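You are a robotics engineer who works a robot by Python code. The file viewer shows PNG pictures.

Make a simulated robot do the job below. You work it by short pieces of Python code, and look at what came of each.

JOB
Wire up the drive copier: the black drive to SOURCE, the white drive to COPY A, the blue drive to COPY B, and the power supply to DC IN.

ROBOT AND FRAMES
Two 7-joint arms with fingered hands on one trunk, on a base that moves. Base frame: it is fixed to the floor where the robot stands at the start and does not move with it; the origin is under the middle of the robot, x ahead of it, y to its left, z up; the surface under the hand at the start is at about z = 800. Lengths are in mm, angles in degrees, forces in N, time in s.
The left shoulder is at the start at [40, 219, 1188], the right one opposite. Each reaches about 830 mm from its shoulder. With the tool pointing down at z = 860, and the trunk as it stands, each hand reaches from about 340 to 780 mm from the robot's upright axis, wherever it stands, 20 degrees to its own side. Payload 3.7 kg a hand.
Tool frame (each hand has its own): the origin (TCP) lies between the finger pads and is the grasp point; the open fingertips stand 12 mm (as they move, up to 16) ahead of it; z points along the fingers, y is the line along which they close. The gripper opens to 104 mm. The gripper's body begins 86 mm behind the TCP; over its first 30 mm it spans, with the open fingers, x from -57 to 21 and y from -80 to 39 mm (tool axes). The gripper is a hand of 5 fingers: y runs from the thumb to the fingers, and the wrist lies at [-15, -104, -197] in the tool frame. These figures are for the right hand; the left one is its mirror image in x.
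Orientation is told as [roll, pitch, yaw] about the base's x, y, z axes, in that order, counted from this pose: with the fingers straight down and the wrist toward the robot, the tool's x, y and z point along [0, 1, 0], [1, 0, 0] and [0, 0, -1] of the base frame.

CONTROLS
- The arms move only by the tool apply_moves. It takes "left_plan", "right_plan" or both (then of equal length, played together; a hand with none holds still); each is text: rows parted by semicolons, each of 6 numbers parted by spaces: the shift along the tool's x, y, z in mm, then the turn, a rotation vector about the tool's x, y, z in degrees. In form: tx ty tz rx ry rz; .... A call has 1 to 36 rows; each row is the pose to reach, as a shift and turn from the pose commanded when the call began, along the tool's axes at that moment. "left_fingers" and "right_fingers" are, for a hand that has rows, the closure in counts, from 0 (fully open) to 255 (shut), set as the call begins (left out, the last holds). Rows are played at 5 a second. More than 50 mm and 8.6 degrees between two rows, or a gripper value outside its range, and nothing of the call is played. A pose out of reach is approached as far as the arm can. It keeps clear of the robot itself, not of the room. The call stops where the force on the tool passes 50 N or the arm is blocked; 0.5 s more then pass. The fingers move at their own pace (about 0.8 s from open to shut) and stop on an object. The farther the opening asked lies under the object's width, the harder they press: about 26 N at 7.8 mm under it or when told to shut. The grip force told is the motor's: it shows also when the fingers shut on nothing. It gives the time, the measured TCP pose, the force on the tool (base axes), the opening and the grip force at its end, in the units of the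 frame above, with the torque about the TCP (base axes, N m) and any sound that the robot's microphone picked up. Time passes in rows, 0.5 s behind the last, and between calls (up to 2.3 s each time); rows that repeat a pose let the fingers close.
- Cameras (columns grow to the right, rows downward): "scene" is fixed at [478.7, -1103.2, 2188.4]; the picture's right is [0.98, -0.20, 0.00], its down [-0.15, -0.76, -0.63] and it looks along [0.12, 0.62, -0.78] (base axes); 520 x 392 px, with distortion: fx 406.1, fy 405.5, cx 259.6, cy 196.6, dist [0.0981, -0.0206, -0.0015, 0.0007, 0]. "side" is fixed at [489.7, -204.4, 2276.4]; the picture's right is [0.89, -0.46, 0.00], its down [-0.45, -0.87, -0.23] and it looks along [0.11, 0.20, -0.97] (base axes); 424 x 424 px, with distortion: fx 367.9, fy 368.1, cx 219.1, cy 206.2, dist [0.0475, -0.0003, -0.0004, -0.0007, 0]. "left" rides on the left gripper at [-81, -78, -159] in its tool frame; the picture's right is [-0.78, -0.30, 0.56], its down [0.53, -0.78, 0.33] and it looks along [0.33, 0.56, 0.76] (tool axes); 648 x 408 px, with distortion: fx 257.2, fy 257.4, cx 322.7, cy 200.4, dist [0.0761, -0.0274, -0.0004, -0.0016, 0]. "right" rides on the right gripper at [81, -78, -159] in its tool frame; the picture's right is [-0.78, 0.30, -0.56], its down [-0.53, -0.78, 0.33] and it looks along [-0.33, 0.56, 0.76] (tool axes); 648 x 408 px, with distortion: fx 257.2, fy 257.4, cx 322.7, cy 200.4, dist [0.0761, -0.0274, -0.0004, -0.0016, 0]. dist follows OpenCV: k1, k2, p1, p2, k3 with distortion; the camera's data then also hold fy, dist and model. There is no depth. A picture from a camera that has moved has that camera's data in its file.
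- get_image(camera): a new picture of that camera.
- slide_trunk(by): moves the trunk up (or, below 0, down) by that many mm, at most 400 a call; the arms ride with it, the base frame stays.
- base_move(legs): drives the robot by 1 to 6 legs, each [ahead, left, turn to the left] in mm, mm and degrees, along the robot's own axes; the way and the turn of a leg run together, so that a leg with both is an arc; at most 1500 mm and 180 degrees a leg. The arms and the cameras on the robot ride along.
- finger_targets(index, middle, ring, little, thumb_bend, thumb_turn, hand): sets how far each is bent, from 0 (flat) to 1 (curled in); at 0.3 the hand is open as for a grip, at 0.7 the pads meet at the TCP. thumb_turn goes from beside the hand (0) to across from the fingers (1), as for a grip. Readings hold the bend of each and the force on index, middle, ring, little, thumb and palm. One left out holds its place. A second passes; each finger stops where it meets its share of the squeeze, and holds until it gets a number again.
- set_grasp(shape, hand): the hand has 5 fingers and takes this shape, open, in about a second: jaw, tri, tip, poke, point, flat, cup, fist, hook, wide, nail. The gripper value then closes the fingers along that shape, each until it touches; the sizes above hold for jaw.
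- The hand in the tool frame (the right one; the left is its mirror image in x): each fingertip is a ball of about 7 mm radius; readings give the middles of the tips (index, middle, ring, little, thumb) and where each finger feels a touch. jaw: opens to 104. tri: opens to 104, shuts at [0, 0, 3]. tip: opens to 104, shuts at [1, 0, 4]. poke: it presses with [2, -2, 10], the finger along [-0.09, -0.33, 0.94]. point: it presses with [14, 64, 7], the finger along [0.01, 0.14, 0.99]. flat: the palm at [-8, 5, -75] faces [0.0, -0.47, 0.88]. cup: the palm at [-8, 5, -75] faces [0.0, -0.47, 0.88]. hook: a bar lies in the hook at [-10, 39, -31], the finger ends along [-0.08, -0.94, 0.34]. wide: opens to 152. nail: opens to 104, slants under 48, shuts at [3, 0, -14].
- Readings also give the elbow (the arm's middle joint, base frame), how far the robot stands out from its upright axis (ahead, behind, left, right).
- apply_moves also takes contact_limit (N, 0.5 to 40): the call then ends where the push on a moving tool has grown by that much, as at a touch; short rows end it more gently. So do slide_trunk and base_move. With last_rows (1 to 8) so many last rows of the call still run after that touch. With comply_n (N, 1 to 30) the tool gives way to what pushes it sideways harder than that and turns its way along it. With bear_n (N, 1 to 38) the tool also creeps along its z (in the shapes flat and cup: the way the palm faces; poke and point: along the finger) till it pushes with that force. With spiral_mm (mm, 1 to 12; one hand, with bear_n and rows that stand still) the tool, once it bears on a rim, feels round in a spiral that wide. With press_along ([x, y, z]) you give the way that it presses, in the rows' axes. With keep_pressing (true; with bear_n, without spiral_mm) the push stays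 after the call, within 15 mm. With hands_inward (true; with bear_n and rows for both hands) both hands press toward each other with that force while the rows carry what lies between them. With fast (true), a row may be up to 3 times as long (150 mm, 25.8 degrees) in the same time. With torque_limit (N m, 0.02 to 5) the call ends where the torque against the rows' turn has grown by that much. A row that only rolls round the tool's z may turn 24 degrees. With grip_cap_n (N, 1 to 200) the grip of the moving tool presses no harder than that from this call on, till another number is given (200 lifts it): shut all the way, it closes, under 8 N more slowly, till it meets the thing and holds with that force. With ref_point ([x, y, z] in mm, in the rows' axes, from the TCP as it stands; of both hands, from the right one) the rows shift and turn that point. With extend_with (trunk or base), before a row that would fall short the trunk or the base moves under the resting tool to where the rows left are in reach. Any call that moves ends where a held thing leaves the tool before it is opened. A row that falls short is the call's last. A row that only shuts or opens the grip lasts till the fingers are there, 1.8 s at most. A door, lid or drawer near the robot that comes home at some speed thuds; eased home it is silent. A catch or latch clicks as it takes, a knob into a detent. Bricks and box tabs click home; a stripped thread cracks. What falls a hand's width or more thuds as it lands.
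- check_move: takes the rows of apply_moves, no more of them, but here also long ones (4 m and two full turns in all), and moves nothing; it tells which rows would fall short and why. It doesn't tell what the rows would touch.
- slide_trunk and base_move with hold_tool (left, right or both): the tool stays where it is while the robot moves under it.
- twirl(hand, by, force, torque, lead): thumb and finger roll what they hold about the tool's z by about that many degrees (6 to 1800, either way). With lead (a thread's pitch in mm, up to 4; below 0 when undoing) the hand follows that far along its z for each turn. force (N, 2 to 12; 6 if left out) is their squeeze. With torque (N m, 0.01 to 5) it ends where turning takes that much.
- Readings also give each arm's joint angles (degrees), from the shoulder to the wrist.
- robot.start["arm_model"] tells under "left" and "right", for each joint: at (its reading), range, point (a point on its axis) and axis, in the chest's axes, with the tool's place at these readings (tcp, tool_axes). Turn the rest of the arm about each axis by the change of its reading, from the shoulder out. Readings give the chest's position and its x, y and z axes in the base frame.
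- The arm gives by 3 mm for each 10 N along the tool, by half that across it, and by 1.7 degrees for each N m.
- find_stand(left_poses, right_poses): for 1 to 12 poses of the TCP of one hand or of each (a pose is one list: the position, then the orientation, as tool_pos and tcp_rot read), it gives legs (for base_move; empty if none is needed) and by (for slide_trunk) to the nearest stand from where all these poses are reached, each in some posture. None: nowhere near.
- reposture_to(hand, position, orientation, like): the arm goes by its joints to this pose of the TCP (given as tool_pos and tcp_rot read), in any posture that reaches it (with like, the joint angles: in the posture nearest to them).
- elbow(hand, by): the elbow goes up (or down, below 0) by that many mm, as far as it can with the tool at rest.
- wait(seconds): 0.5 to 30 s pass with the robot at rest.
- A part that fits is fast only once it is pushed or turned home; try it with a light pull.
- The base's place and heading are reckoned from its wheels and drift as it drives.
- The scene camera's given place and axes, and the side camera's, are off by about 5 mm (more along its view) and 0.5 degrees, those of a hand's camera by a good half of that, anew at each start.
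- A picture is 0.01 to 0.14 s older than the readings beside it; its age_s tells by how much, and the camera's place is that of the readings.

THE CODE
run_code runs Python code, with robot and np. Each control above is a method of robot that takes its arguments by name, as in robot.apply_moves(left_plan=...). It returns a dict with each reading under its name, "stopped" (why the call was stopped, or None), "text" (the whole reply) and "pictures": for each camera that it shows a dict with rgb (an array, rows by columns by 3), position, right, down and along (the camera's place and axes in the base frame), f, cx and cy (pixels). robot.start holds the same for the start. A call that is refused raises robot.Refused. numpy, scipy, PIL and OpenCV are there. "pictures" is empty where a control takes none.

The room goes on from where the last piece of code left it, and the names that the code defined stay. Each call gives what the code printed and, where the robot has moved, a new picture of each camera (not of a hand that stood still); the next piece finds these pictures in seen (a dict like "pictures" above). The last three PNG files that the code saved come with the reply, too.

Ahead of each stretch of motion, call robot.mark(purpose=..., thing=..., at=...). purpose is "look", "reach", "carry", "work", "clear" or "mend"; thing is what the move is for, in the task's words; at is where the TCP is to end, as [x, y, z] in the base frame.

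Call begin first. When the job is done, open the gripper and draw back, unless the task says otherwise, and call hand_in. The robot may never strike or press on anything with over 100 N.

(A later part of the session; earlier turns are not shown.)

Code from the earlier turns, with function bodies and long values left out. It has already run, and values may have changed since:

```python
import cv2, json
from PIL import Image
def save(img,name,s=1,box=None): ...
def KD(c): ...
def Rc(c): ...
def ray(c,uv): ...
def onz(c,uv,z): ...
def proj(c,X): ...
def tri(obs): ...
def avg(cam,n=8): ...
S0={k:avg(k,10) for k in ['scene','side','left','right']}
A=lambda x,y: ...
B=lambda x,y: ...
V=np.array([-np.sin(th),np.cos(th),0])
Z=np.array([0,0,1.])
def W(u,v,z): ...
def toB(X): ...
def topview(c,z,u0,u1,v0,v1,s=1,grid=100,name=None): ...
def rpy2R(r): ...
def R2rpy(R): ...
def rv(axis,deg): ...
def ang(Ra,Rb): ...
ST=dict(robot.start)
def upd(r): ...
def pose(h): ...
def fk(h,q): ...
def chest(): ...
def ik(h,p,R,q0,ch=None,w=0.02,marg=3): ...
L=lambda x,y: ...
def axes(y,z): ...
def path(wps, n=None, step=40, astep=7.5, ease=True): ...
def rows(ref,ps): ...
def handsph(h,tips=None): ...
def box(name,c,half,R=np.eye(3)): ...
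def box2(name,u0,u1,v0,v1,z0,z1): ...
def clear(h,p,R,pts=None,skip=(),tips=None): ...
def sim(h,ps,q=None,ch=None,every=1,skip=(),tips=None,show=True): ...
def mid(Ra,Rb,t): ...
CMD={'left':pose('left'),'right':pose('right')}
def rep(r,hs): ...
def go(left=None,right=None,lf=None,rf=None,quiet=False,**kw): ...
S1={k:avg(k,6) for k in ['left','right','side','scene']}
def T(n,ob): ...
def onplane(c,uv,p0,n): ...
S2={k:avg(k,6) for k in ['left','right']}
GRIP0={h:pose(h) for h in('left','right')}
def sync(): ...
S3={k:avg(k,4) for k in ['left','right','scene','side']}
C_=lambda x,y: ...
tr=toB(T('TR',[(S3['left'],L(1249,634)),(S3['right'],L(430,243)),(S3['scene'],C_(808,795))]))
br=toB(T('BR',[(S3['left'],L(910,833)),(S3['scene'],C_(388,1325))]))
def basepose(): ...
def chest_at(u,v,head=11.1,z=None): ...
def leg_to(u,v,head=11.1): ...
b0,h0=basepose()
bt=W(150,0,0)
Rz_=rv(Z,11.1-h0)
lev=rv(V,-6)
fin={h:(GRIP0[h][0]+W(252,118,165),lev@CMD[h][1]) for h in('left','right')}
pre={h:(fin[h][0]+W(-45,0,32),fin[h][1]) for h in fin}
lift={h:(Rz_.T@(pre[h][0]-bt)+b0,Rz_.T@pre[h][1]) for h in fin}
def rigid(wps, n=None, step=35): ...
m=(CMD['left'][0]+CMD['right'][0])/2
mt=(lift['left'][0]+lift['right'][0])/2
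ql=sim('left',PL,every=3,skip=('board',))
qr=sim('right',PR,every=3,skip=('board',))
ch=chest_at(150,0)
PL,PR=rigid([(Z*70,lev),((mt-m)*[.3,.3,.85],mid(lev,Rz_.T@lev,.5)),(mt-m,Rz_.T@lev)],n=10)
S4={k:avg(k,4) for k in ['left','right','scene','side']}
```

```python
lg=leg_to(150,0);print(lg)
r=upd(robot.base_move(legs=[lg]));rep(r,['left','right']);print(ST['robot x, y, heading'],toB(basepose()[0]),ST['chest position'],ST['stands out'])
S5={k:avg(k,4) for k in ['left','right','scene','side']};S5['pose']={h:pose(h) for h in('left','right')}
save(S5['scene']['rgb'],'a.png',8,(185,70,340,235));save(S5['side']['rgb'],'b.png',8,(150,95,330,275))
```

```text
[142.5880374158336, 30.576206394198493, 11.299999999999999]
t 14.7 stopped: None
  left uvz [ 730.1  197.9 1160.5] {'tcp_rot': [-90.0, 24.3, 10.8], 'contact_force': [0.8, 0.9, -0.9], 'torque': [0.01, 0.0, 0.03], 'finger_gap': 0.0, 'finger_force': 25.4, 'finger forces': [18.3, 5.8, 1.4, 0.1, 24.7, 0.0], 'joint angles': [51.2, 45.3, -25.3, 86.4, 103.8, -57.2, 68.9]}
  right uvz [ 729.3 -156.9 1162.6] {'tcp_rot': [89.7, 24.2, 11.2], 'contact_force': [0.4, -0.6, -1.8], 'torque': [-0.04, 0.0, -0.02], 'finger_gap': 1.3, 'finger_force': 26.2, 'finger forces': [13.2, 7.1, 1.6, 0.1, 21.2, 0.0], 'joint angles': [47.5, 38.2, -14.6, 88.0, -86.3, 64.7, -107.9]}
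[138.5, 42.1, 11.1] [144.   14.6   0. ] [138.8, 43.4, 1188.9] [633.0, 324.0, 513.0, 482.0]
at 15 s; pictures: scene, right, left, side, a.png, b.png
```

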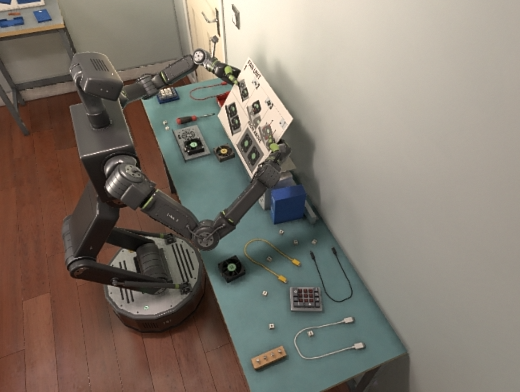

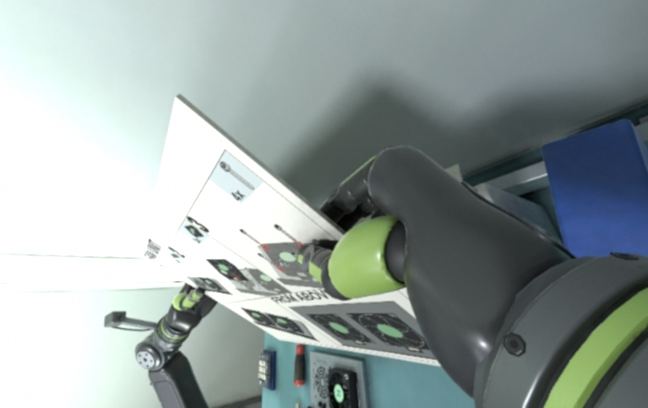

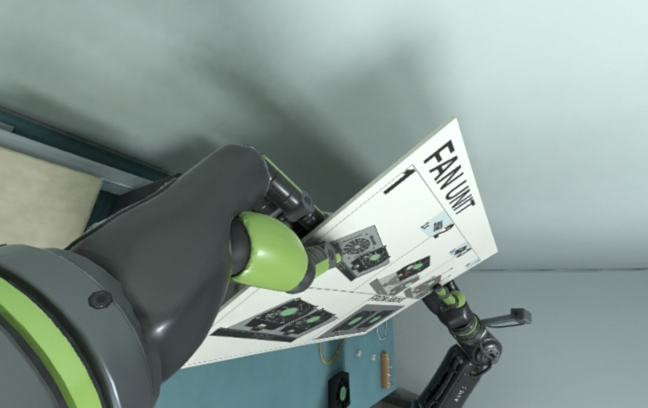

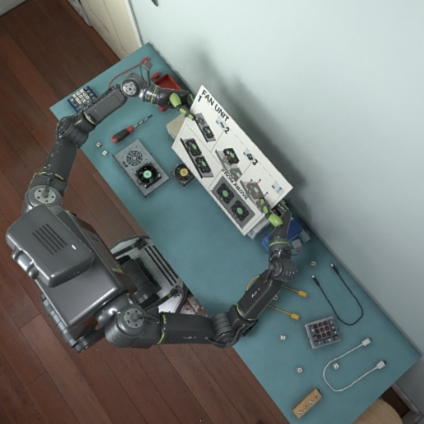

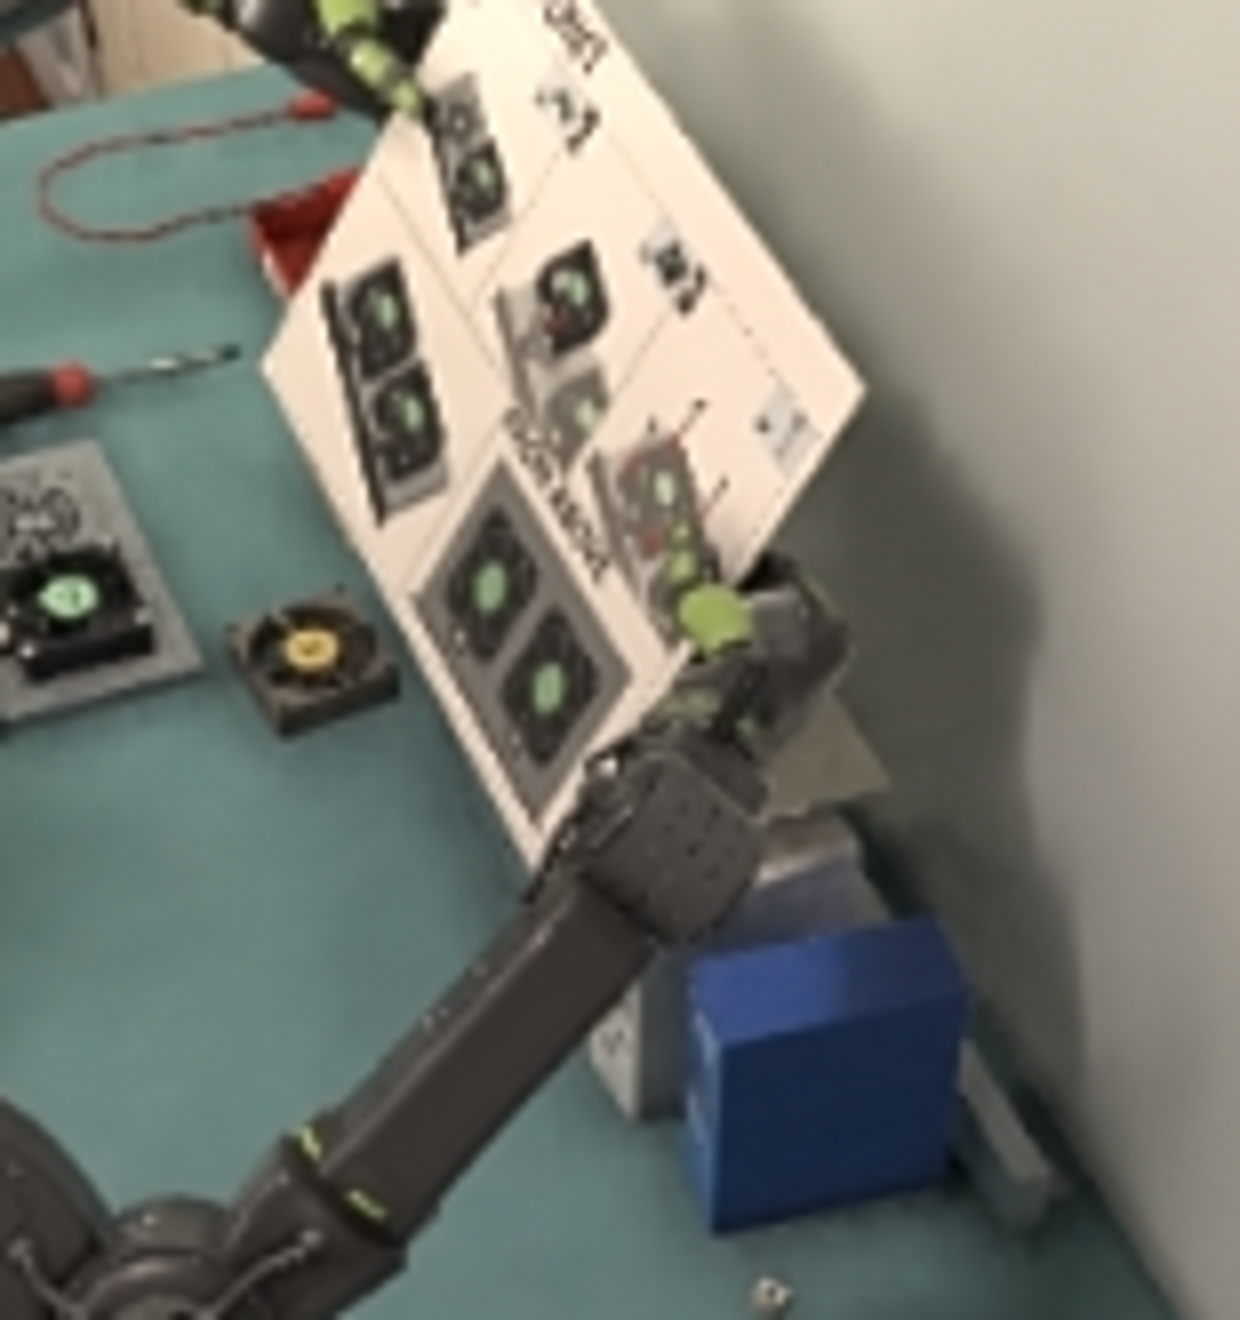

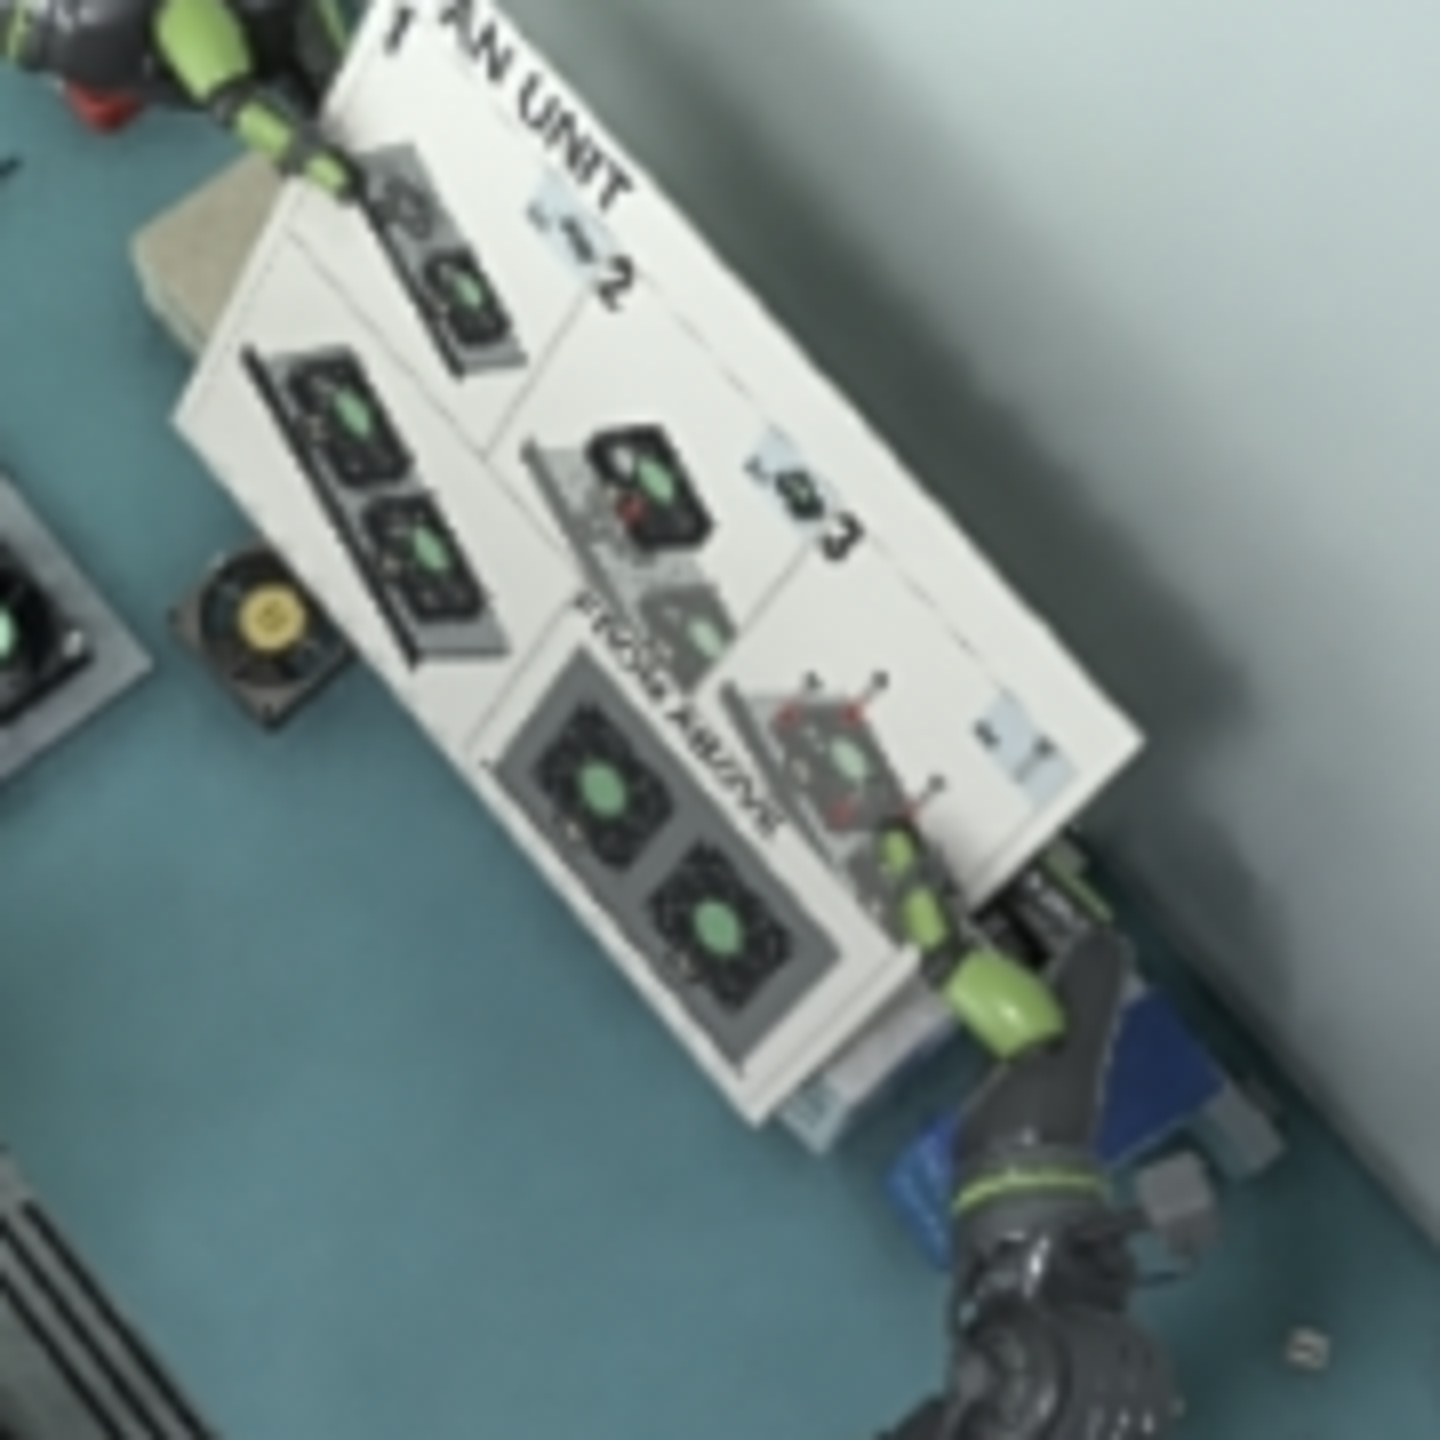

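```python
Cs=lambda x,y:(185+(x+.5)/8-.5,70+(y+.5)/8-.5); Cd=lambda x,y:(150+(x+.5)/8-.5,95+(y+.5)/8-.5)
T('TR',[(S5['scene'],Cs(868,387)),(S5['side'],Cd(1146,741))])
T('BL',[(S5['scene'],Cs(261,368)),(S5['side'],Cd(173,420))])
print('BR',toB(onz(S5['side'],Cd(756,1127),1008)))
print('foot back right',toB(onplane(S5['scene'],Cs(890,788),W(0,-188,0),V)))
# wall: line where it meets the bench
for uv in[(1080,810),(1300,1045),(1500,1280)]: print(toB(onz(S0['side'],B(*uv),802)))
```

```text
TR [ 788.5 -194.  1260.9] [1.6 1.6]
BL [628.7 227.7 998.1] [0.1 0.1]
BR [ 630.1 -196.  1008. ]
foot back right [ 821.7 -188.   986.7]
[ 877.  -333.6  802. ]
[ 890.  -636.2  802. ]
[ 886.7 -900.6  802. ]
at 15 s; pictures: none, as the robot has not moved
```

```python
sync()
PL,PR=rigid([(W(44,-9,-5),rv(V,-3)),(W(43,-10,-17),rv(V,-2))],n=5)
r=go(PL,PR,quiet=True);print(r['stopped'])
if not r['stopped']:
    PL,PR=rigid([(W(-2,0,-15),rv(V,3))],n=4)
    r=go(PL,PR,contact_limit=3)
S5={k:avg(k,4) for k in ['scene','side']}
save(S5['scene']['rgb'],'a.png',8,(185,70,340,235));save(S5['side']['rgb'],'b.png',8,(150,95,330,275))
```

```text
None
t 17.7 stopped: stopped in row 4 (left hand): the force on the tool changed by as much as was asked; the commanded pose now lies on the row's line, as far along as the tool got
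  left uvz [ 770.4  188.3 1132.4] {'tcp_rot': [-90.1, 24.8, 10.9], 'contact_force': [-0.4, 0.3, -0.4], 'torque': [-0.01, 0.03, 0.02], 'finger_gap': 0.0, 'finger_force': 25.7, 'finger forces': [19.0, 5.5, 1.4, 0.0, 25.8, 0.0], 'joint angles': [54.1, 38.3, -27.1, 75.0, 102.4, -58.2, 61.8]}
  right uvz [ 770.8 -167.4 1132.3] {'tcp_rot': [89.6, 24.6, 11.1], 'contact_force': [0.8, -0.2, -1.1], 'torque': [0.02, -0.04, 0.0], 'finger_gap': 1.1, 'finger_force': 26.0, 'finger forces': [12.4, 7.3, 1.5, 0.0, 20.4, 0.0], 'joint angles': [51.1, 34.2, -16.6, 74.4, -85.0, 65.3, -118.3]}
   ["left joints allow a turn about the tool's z of: [90.0, -70.0]", "right joints allow a turn about the tool's z of: [70.0, -40.0]", "stopped in row 4 (left hand): the force on the tool changed by as much as was asked; the commanded pose now lies on the row's line, as far along as the tool got"]
at 18 s; pictures: scene, right, left, side, a.png, b.png
```

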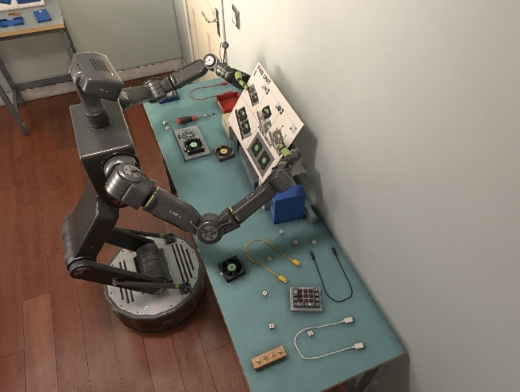

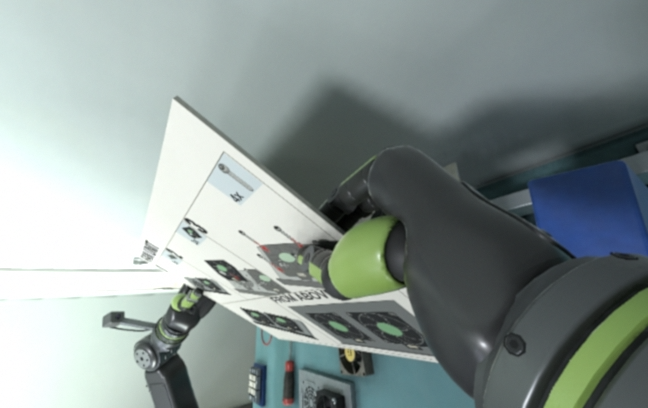

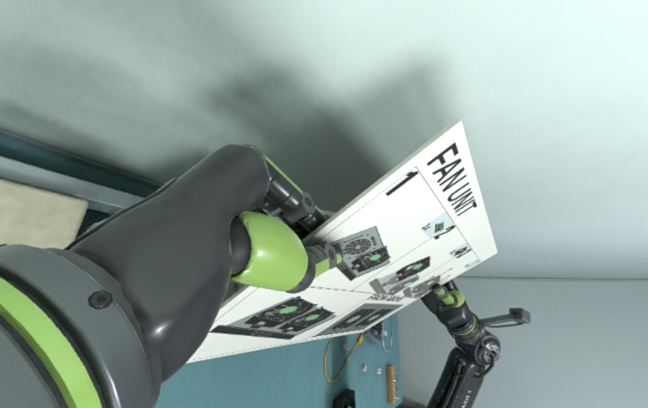

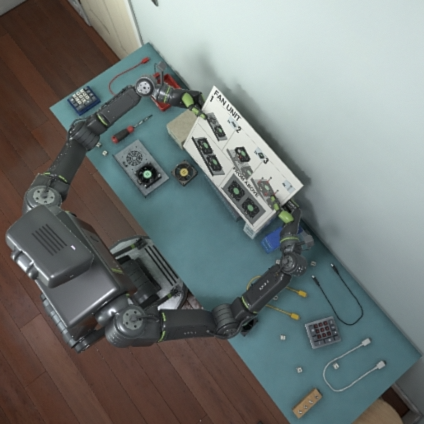

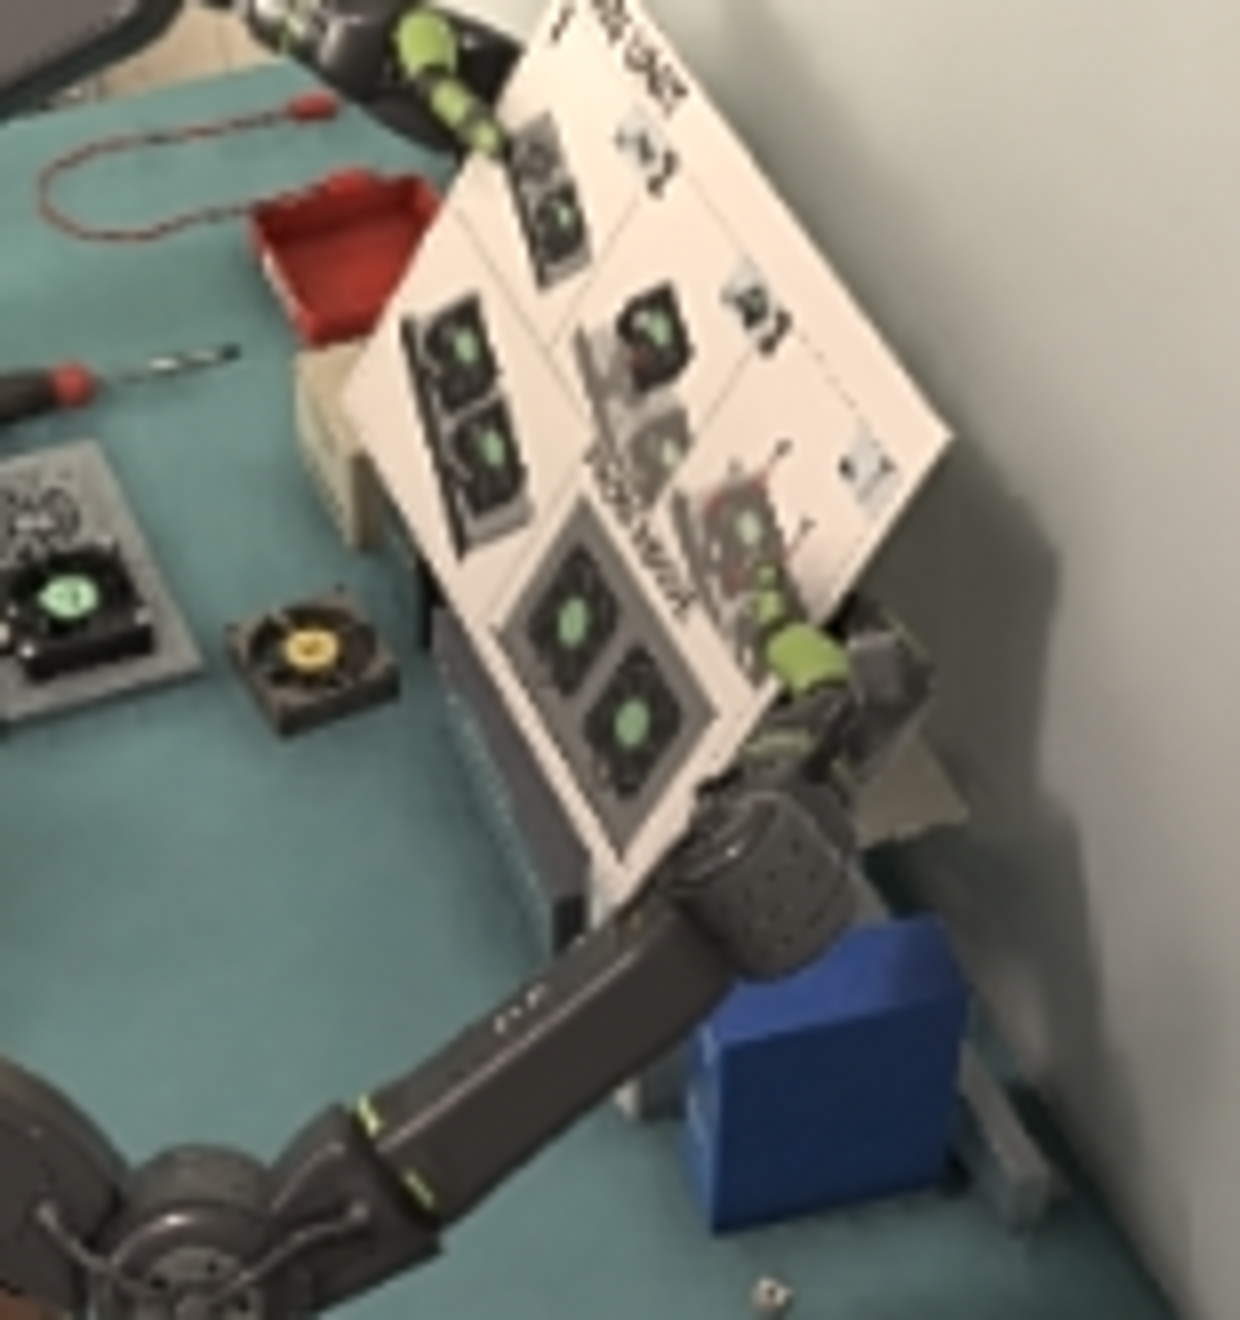

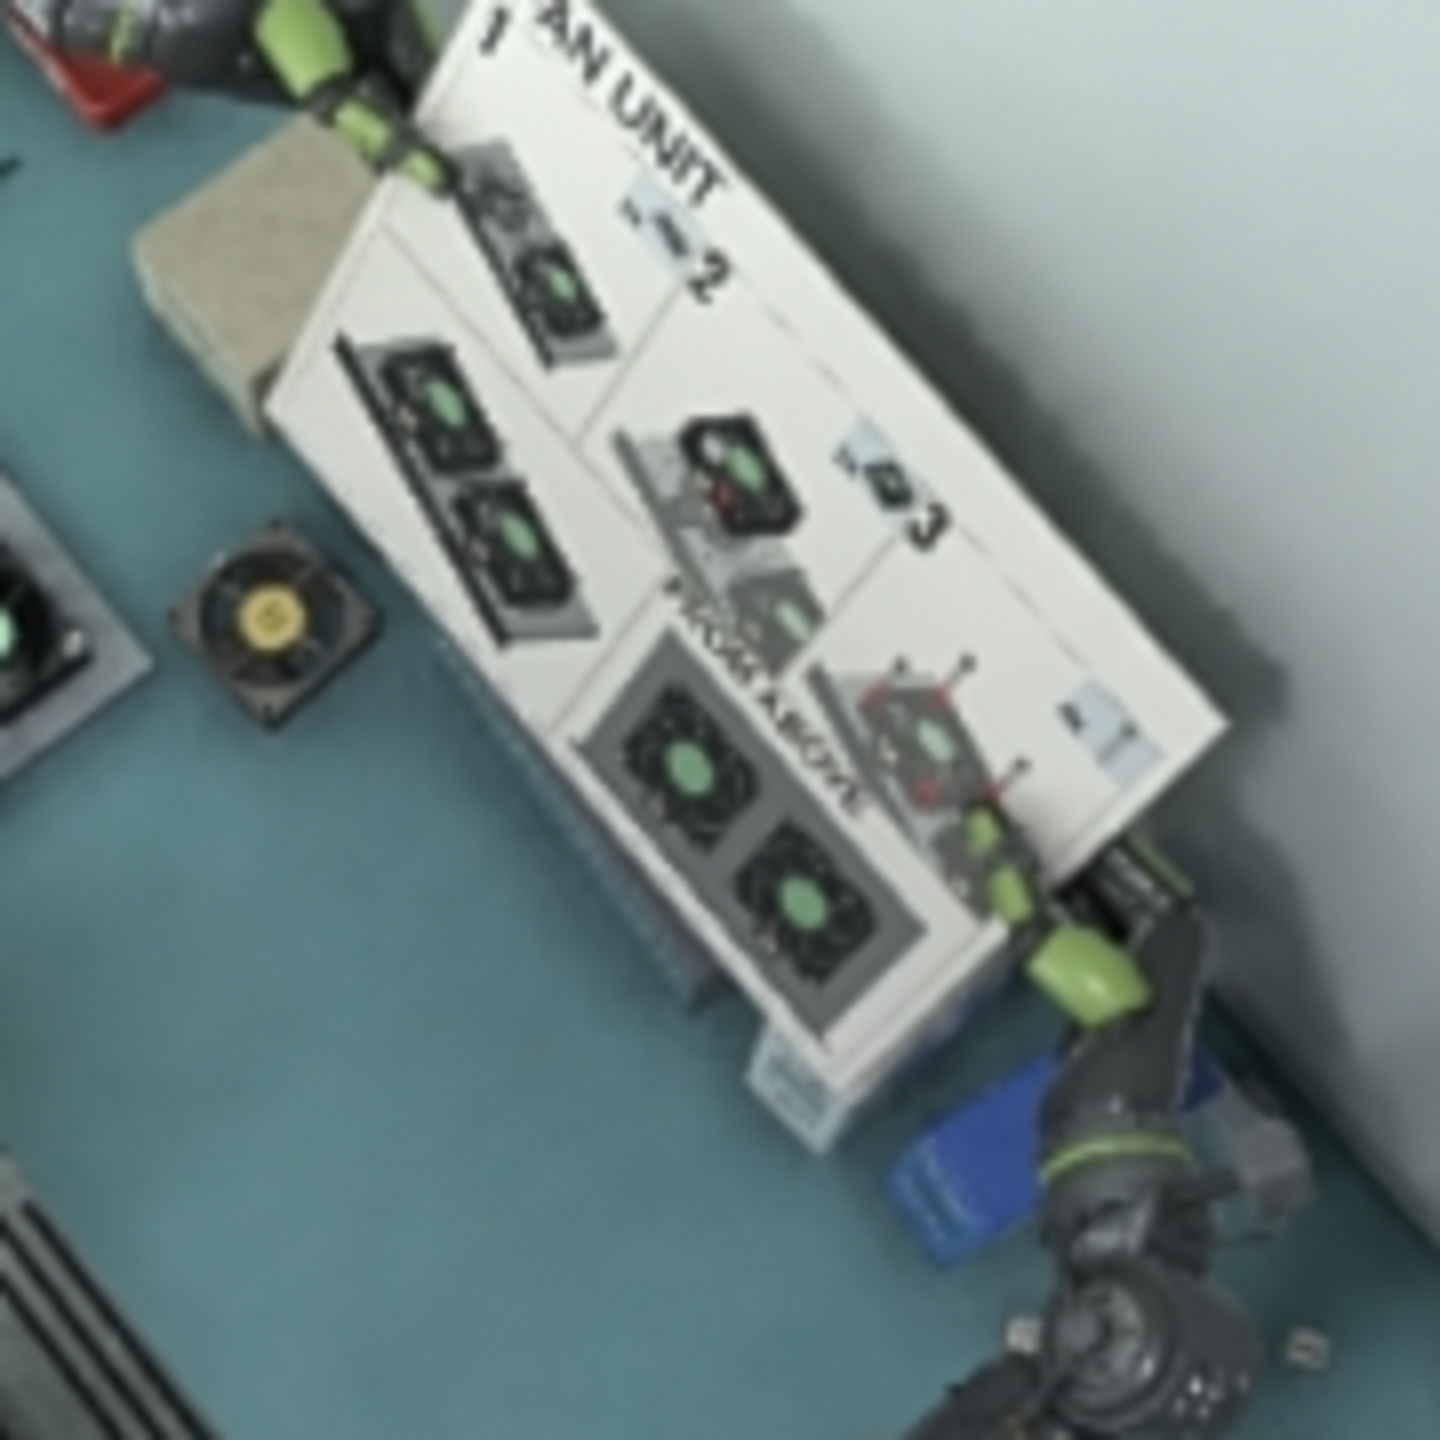

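```python
print('BL',toB(onz(S5['side'],Cd(262,410),972)),'BR',toB(onz(S5['side'],Cd(840,1097),972)));T('TR',[(S5['scene'],Cs(955,435)),(S5['side'],Cd(1231,722))])
GRIP1={h:pose(h) for h in('left','right')}
def dirh(hd): return W(np.cos(np.radians(hd)),np.sin(np.radians(hd)),0)
def G(h,hd,al=28):
    d=dirh(hd);a=np.radians(al);ix=np.cos(a)*d+np.sin(a)*Z;z=np.sin(a)*d-np.cos(a)*Z
    x=ix if h=='right' else -ix
    return np.array([x,np.cross(z,x),z]).T
box('board',(755,5,1103),(3,210,150),rv([0,1,0],30.3)); box2('foot',678,866,-205,215,967,972)
box2('oldfan',590,682,138,222,802,830);box2('keypad',590,728,-710,-590,802,835);box2('block',398,512,-808,-768,802,845);box2('rail',835,862,-352,400,802,845)
def best(h,p,R,ch,seeds=None):
    out=[]
    for s in seeds or([40,50,-30,90,70,-70,40],[40,70,-10,100,90,-70,130],[40,70,-10,100,-90,70,-50],[40,50,-30,90,-110,70,-140],[40,50,-30,90,70,-70,-50]):
        q,e,pts=ik(h,p,R,np.array(s,float),ch)
        if e<1: out.append((q.round(),toB(pts[3]).round()))
    return out
for off in(-100,0,100,200,300,400):
    for ub in (144,):
        ch=chest_at(ub,0)
        q,e,pts=ik('left',W(655,off,848),G('left',0),np.array([40,60,-30,90,90,-70,130.]),ch)
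        print('L ins',off,q.round(),round(e,1),toB(pts[3]).round())
for hd in(-180,-135,-90,-60,-30):
    q,e,pts=ik('left',W(600,0,812),G('left',hd),np.array([40,60,-30,90,90,-70,130.+hd]),chest_at(144,0));print('L pick',hd,q.round(),round(e,1),toB(pts[3]).round())
```

```text
BL [668.5 216.5 972. ] BR [ 673.5 -206.1  972. ]
TR [ 828.4 -204.8 1229.4] [1.8 1.8]
L ins -100 [  65.  -20.  -90.   53.   31. -109.  169.] 18.2 [ 444.   94. 1065.]
L ins 0 [  32.  -20.  -41.   70.  -40. -112.  129.] 0.0 [350. 101. 949.]
L ins 100 [  66.   14.  -91.   88.   33. -112.  169.] 9.3 [ 465.  278. 1061.]
L ins 200 [  59.   30.  -83.   99.   24. -112.  162.] 0.0 [ 426.  360. 1044.]
L ins 300 [  48.   43.  -67.  104.   17. -105.  149.] 0.0 [ 366.  424. 1030.]
L ins 400 [ 41.  55. -58. 102.  18. -93. 141.] 0.0 [ 316.  471. 1048.]
L pick -180 [ 54.   5. -51.  46.  87. -89. -53.] 0.0 [ 445.  235. 1014.]
L pick -135 [ 38.  24. -50.  85.  71. -60.  -0.] 0.0 [374. 334. 964.]
L pick -90 [ 24.  22. -48. 107.  17. -62.  64.] 0.0 [313. 328. 921.]
L pick -60 [ 31.  19. -65. 108.  -4. -84. 107.] 0.0 [346. 307. 932.]
L pick -30 [  46.    9.  -83.   98.    3. -108.  144.] 0.0 [410. 252. 971.]
at 18 s; pictures: none, as the robot has not moved
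```

```python
ch=chest_at(144,0)
for nm,p,R in [('black pick',W(764,52,812),G('right',85)),('ins300',W(655,-300,848),G('right',0)),('ins450',W(655,-450,848),G('right',0)),('white',W(759,-260,812),G('right',-7)),('pick120',W(550,-100,812),G('right',110))]:
    for s in([45,50,-40,100,-130,95,-60],[45,50,-40,100,40,-95,120]):
        q,e,pts=ik('right',p,R,np.array(s,float),ch);print(nm,q.round(),round(e,1),toB(pts[3]).round())
sync()
pl,Rl=CMD['left'];pr,Rr=CMD['right']
RLn=G('left',-60);RRn=G('right',90,10)
wl=[(pl,Rl),(pl+W(-2,70,0),Rl),(W(640,275,1105),mid(Rl,RLn,.25)),(W(560,170,1030),mid(Rl,RLn,.75)),(W(560,70,980),RLn)]
wr=[(pr,Rr),(pr+W(-2,-70,0),Rr),(W(660,-260,1125),Rr),(W(570,-260,1120),mid(Rr,RRn,.3))]
PL=path(wl);PR=path(wr,n=len(PL))
sim('left',PL,every=2);sim('right',PR,every=2)
```

```text
black pick [  55.    9.  -69.   63. -149.   45. -108.] 0.0 [ 444. -250. 1013.]
black pick [ 54.   9. -67.  63.  31. -45.  71.] 0.0 [ 442. -249. 1010.]
ins300 [  50.   45.  -71.  104. -161.  104.  -29.] 0.0 [ 370. -427. 1042.]
ins300 [  39.   40.  -55.  104.    9. -107.  141.] 0.0 [ 350. -410. 1001.]
ins450 [  36.   60.  -51.   99. -161.   85.  -44.] 0.0 [ 294. -484. 1057.]
ins450 [ 32.  58. -46.  99.  17. -86. 134.] 0.0 [ 290. -480. 1046.]
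white [  58.   23.  -74.   66. -161.   95.  -30.] 0.0 [ 440. -321. 1035.]
white [ 51.  20. -60.  66.   8. -97. 143.] 0.0 [ 426. -309. 1008.]
pick120 [  35.   53.  -64.  113. -129.   38. -134.] 0.0 [ 307. -461. 1028.]
pick120 [ 36.  54. -65. 113.  51. -37.  46.] 0.0 [ 308. -462. 1030.]
l 0 [ 774.  219. 1132.] [ 56.  39. -26.  69. 105. -62.  57.] err0.0 elb [ 399.  427. 1061.] ('board', np.float64(-8.0), 12)
l 2 [ 750.  262. 1130.] [ 53.  45. -23.  73. 106. -65.  56.] err0.0 elb [ 373.  455. 1065.] ('board', np.float64(36.1), 16)
l 4 [ 662.  274. 1113.] [ 36.  62. -17.  98. 106. -58.  64.] err0.0 elb [ 285.  512. 1074.] ('board', np.float64(88.4), 16)
l 6 [ 614.  263. 1089.] [ 26.  74. -15. 114.  96. -50.  73.] err0.0 elb [ 237.  539. 1114.] ('board', np.float64(108.7), 14)
l 8 [ 575.  212. 1055.] [ 29.  71. -21. 132.  67. -60.  96.] err0.0 elb [ 249.  533. 1102.] ('board', np.float64(105.6), 13)
l 10 [ 557.  152. 1020.] [ 41.  52. -38. 141.  43. -87. 107.] err1.9 elb [ 325.  480. 1047.] ('board', np.float64(105.5), 13)
l 12 [557.  89. 989.] [  49.   33.  -56.  138.   24. -106.  110.] err0.0 elb [ 394.  396. 1017.] ('board', np.float64(93.7), 13)
l 13 [560.  70. 980.] [  50.   28.  -61.  135.   20. -110.  111.] err0.0 elb [ 408.  371. 1014.] ('board', np.float64(88.6), 13)
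r 0 [ 773. -186. 1132.] [  53.   34.  -16.   70.  -84.   67. -122.] err0.0 elb [ 404. -377. 1044.] ('board', np.float64(-6.0), 28)
r 2 [ 770. -233. 1132.] [  54.   37.  -14.   64.  -80.   72. -127.] err0.0 elb [ 400. -390. 1054.] ('board', np.float64(16.8), 16)
r 4 [ 741. -253. 1130.] [  48.   41.  -10.   70.  -78.   73. -126.] err0.0 elb [ 374. -410. 1044.] ('board', np.float64(40.5), 16)
r 6 [ 681. -259. 1126.] [  34.   48.   -3.   86.  -74.   71. -121.] err0.0 elb [ 320. -436. 1024.] ('board', np.float64(76.2), 16)
r 8 [ 639. -261. 1124.] [  26.   52.    3.   95.  -73.   71. -120.] err0.0 elb [ 285. -454. 1025.] ('blue', np.float64(99.3), 25)
r 10 [ 604. -263. 1122.] [  21.   57.    8.  103.  -74.   73. -121.] err0.0 elb [ 262. -470. 1038.] ('blue', np.float64(116.9), 25)
r 12 [ 577. -261. 1120.] [  17.   61.   12.  109.  -76.   75. -121.] err0.0 elb [ 245. -481. 1050.] ('blue', np.float64(135.9), 25)
r 13 [ 570. -260. 1120.] [  16.   62.   13.  111.  -76.   75. -121.] err0.0 elb [ 241. -484. 1053.] ('blue', np.float64(140.9), 25)
at 18 s; pictures: none, as the robot has not moved
```

```python
wl=[(pl,Rl),(pl+W(-2,70,0),Rl),(W(660,275,1100),mid(Rl,RLn,.25)),(W(600,200,1000),mid(Rl,RLn,.75)),(W(595,130,925),RLn)]
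PL=path(wl);PR=path(wr,n=len(PL))
sim('left',PL,every=3,tips=[[-6,25,4],[10,25,4],[28,25,0],[43,25,-15],[0,-25,2]])
robot.mark(purpose='clear',thing='instruction board',at=list(map(float,PL[-1][0])))
r=go([CMD['left']],[CMD['right']],lf=150,rf=150)
if not r['stopped']: r=go(PL,PR)
```

```text
l 0 [ 774.  218. 1132.] [ 55.  39. -26.  69. 105. -62.  57.] err0.0 elb [ 399.  427. 1060.] ('board', np.float64(11.2), 28)
l 3 [ 713.  268. 1121.] [ 46.  52. -22.  84. 105. -62.  60.] err0.0 elb [ 337.  482. 1064.] ('board', np.float64(45.2), 12)
l 6 [ 638.  266. 1076.] [ 31.  69. -20. 110.  93. -53.  71.] err0.0 elb [ 259.  529. 1096.] ('board', np.float64(71.2), 12)
l 9 [ 603.  210. 1011.] [ 32.  63. -29. 129.  55. -65.  95.] err0.0 elb [ 275.  515. 1070.] ('board', np.float64(50.7), 12)
l 12 [594. 144. 939.] [ 37.  43. -49. 131.  22. -88. 101.] err0.0 elb [ 335.  442. 1004.] ('board', np.float64(36.8), 13)
l 13 [595. 130. 925.] [ 37.  39. -53. 130.  17. -91. 101.] err0.0 elb [345. 424. 993.] ('foot', np.float64(38.5), 13)
t 19.1 stopped: None
  left uvz [ 770.4  187.8 1132.3] {'tcp_rot': [-90.3, 24.7, 10.7], 'contact_force': [-0.1, 0.0, -0.5], 'torque': [-0.03, 0.0, 0.01], 'finger_gap': 41.7, 'finger_force': 0.1, 'finger forces': [0.0, 0.1, 0.0, 0.0, 0.0, 0.0], 'joint angles': [54.1, 38.2, -27.1, 74.9, 102.4, -58.2, 61.7]}
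  right uvz [ 769.4 -168.5 1132. ] {'tcp_rot': [89.6, 24.6, 11.1], 'contact_force': [0.2, 1.0, -1.0], 'torque': [-0.03, 0.02, -0.01], 'finger_gap': 42.0, 'finger_force': 0.1, 'finger forces': [0.0, 0.1, 0.0, 0.0, 0.1, 0.0], 'joint angles': [51.0, 34.2, -16.6, 74.6, -85.0, 65.3, -118.2]}
   ["left joints allow a turn about the tool's z of: [90.0, -70.0]", "right joints allow a turn about the tool's z of: [70.0, -40.0]"]
t 23.1 stopped: None
  left uvz [597.  131.3 923.6] {'tcp_rot': [-28.1, -0.1, 41.2], 'contact_force': [1.0, -0.1, -0.1], 'torque': [0.05, -0.02, 0.03], 'finger_gap': 41.9, 'finger_force': 0.0, 'finger forces': [0.0, 0.1, 0.1, 0.0, 0.1, 0.0], 'joint angles': [37.8, 40.2, -53.3, 130.1, 16.9, -90.7, 102.3]}
  right uvz [ 569.8 -261.7 1120.5] {'tcp_rot': [65.0, 17.8, 7.5], 'contact_force': [-0.6, -0.5, -0.4], 'torque': [0.0, -0.03, -0.06], 'finger_gap': 42.0, 'finger_force': 0.0, 'finger forces': [0.0, 0.0, 0.0, 0.0, 0.1, 0.0], 'joint angles': [14.4, 63.3, 13.1, 110.8, -74.5, 73.7, -121.7]}
   ["left joints allow a turn about the tool's z of: [80.0, -70.0]", "right joints allow a turn about the tool's z of: [130.0, -50.0]"]
at 23 s; pictures: scene, right, left, side
```

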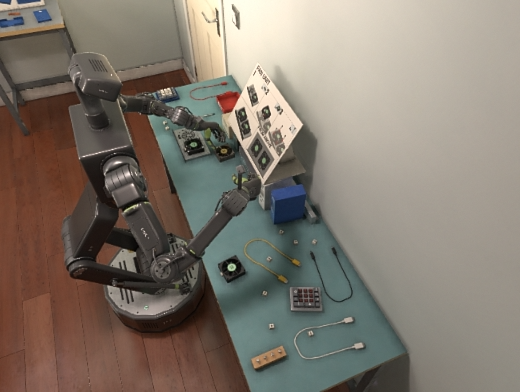

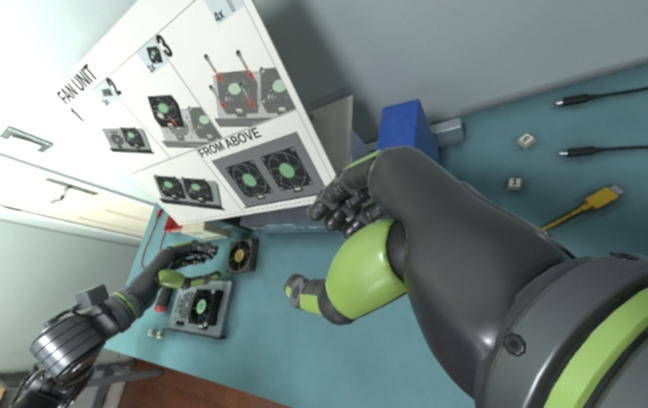

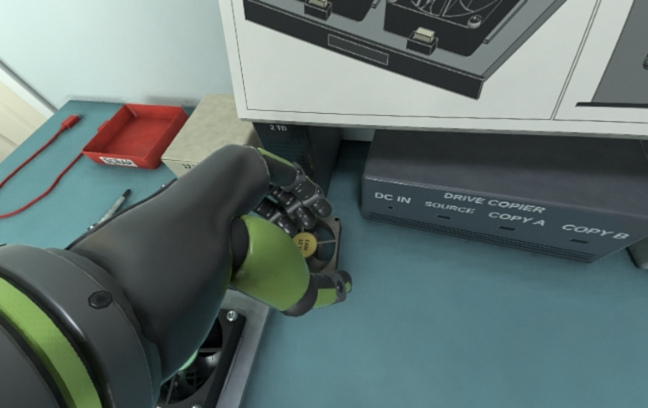

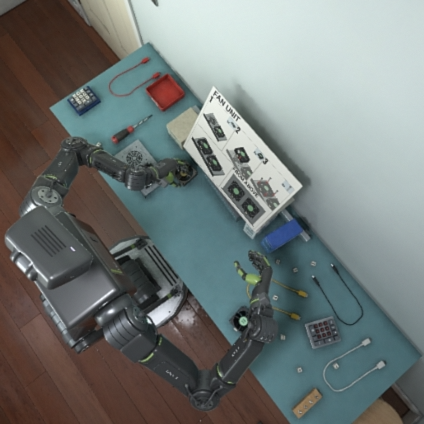

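```python
def avgf(cam,n=8):
    ims=[robot.get_image(camera=cam)['pictures'][cam] for i in range(n)]
    c=dict(ims[-1]); c['f32']=np.mean([i['rgb'].astype(np.float32) for i in ims],0); c['rgb']=c['f32'].round().astype(np.uint8); c['name']=cam
    if cam in('left','right'): c['pose']=pose(cam); c['base']=list(ST['robot x, y, heading'])
    return c
S6={k:avgf(k,16) for k in ['left','right','scene','side']}
def rect(c,o,ex,ey,w,h,s=8,gain=1,gamma=1):
    # plane view centred on o, ex to the right, ey up
    xs=(np.arange(int(w*s))+.5)/s-w/2; ys=h/2-(np.arange(int(h*s))+.5)/s
    Gd=o+xs[None,:,None]*ex+ys[:,None,None]*ey
    uv=proj(c,Gd.reshape(-1,3)).reshape(len(ys),len(xs),2).astype(np.float32)
    src=c.get('f32',c['rgb'].astype(np.float32))
    im=cv2.remap(src,uv[...,0],uv[...,1],cv2.INTER_LANCZOS4)
    return np.clip(255*(np.clip(im*gain,0,255)/255)**gamma,0,255).astype(np.uint8)
cn=dirh(-4.6); cr=np.cross(cn,Z)
o=W(680,0,848)
ims=[rect(c,o,cr,Z,250,100,7,gain=2) for c in(S6['left'],S1['left'])]
Image.fromarray(np.vstack(ims)).save('a.png')
save(S6['right']['rgb'],'b.png',10,(520,70,648,240))
Image.fromarray(np.hstack([rect(S1['left'],W(706,197,848),-V,Z,60,60,10,gain=2.5),rect(S2['right'],W(676,-187,848),-V,Z,60,60,10),rect(S2['right'],W(688,-268,848),-V,Z,60,60,10,gain=1.5)])).save('c.png')
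```

```text
at 23 s; pictures: a.png, b.png, c.png
```

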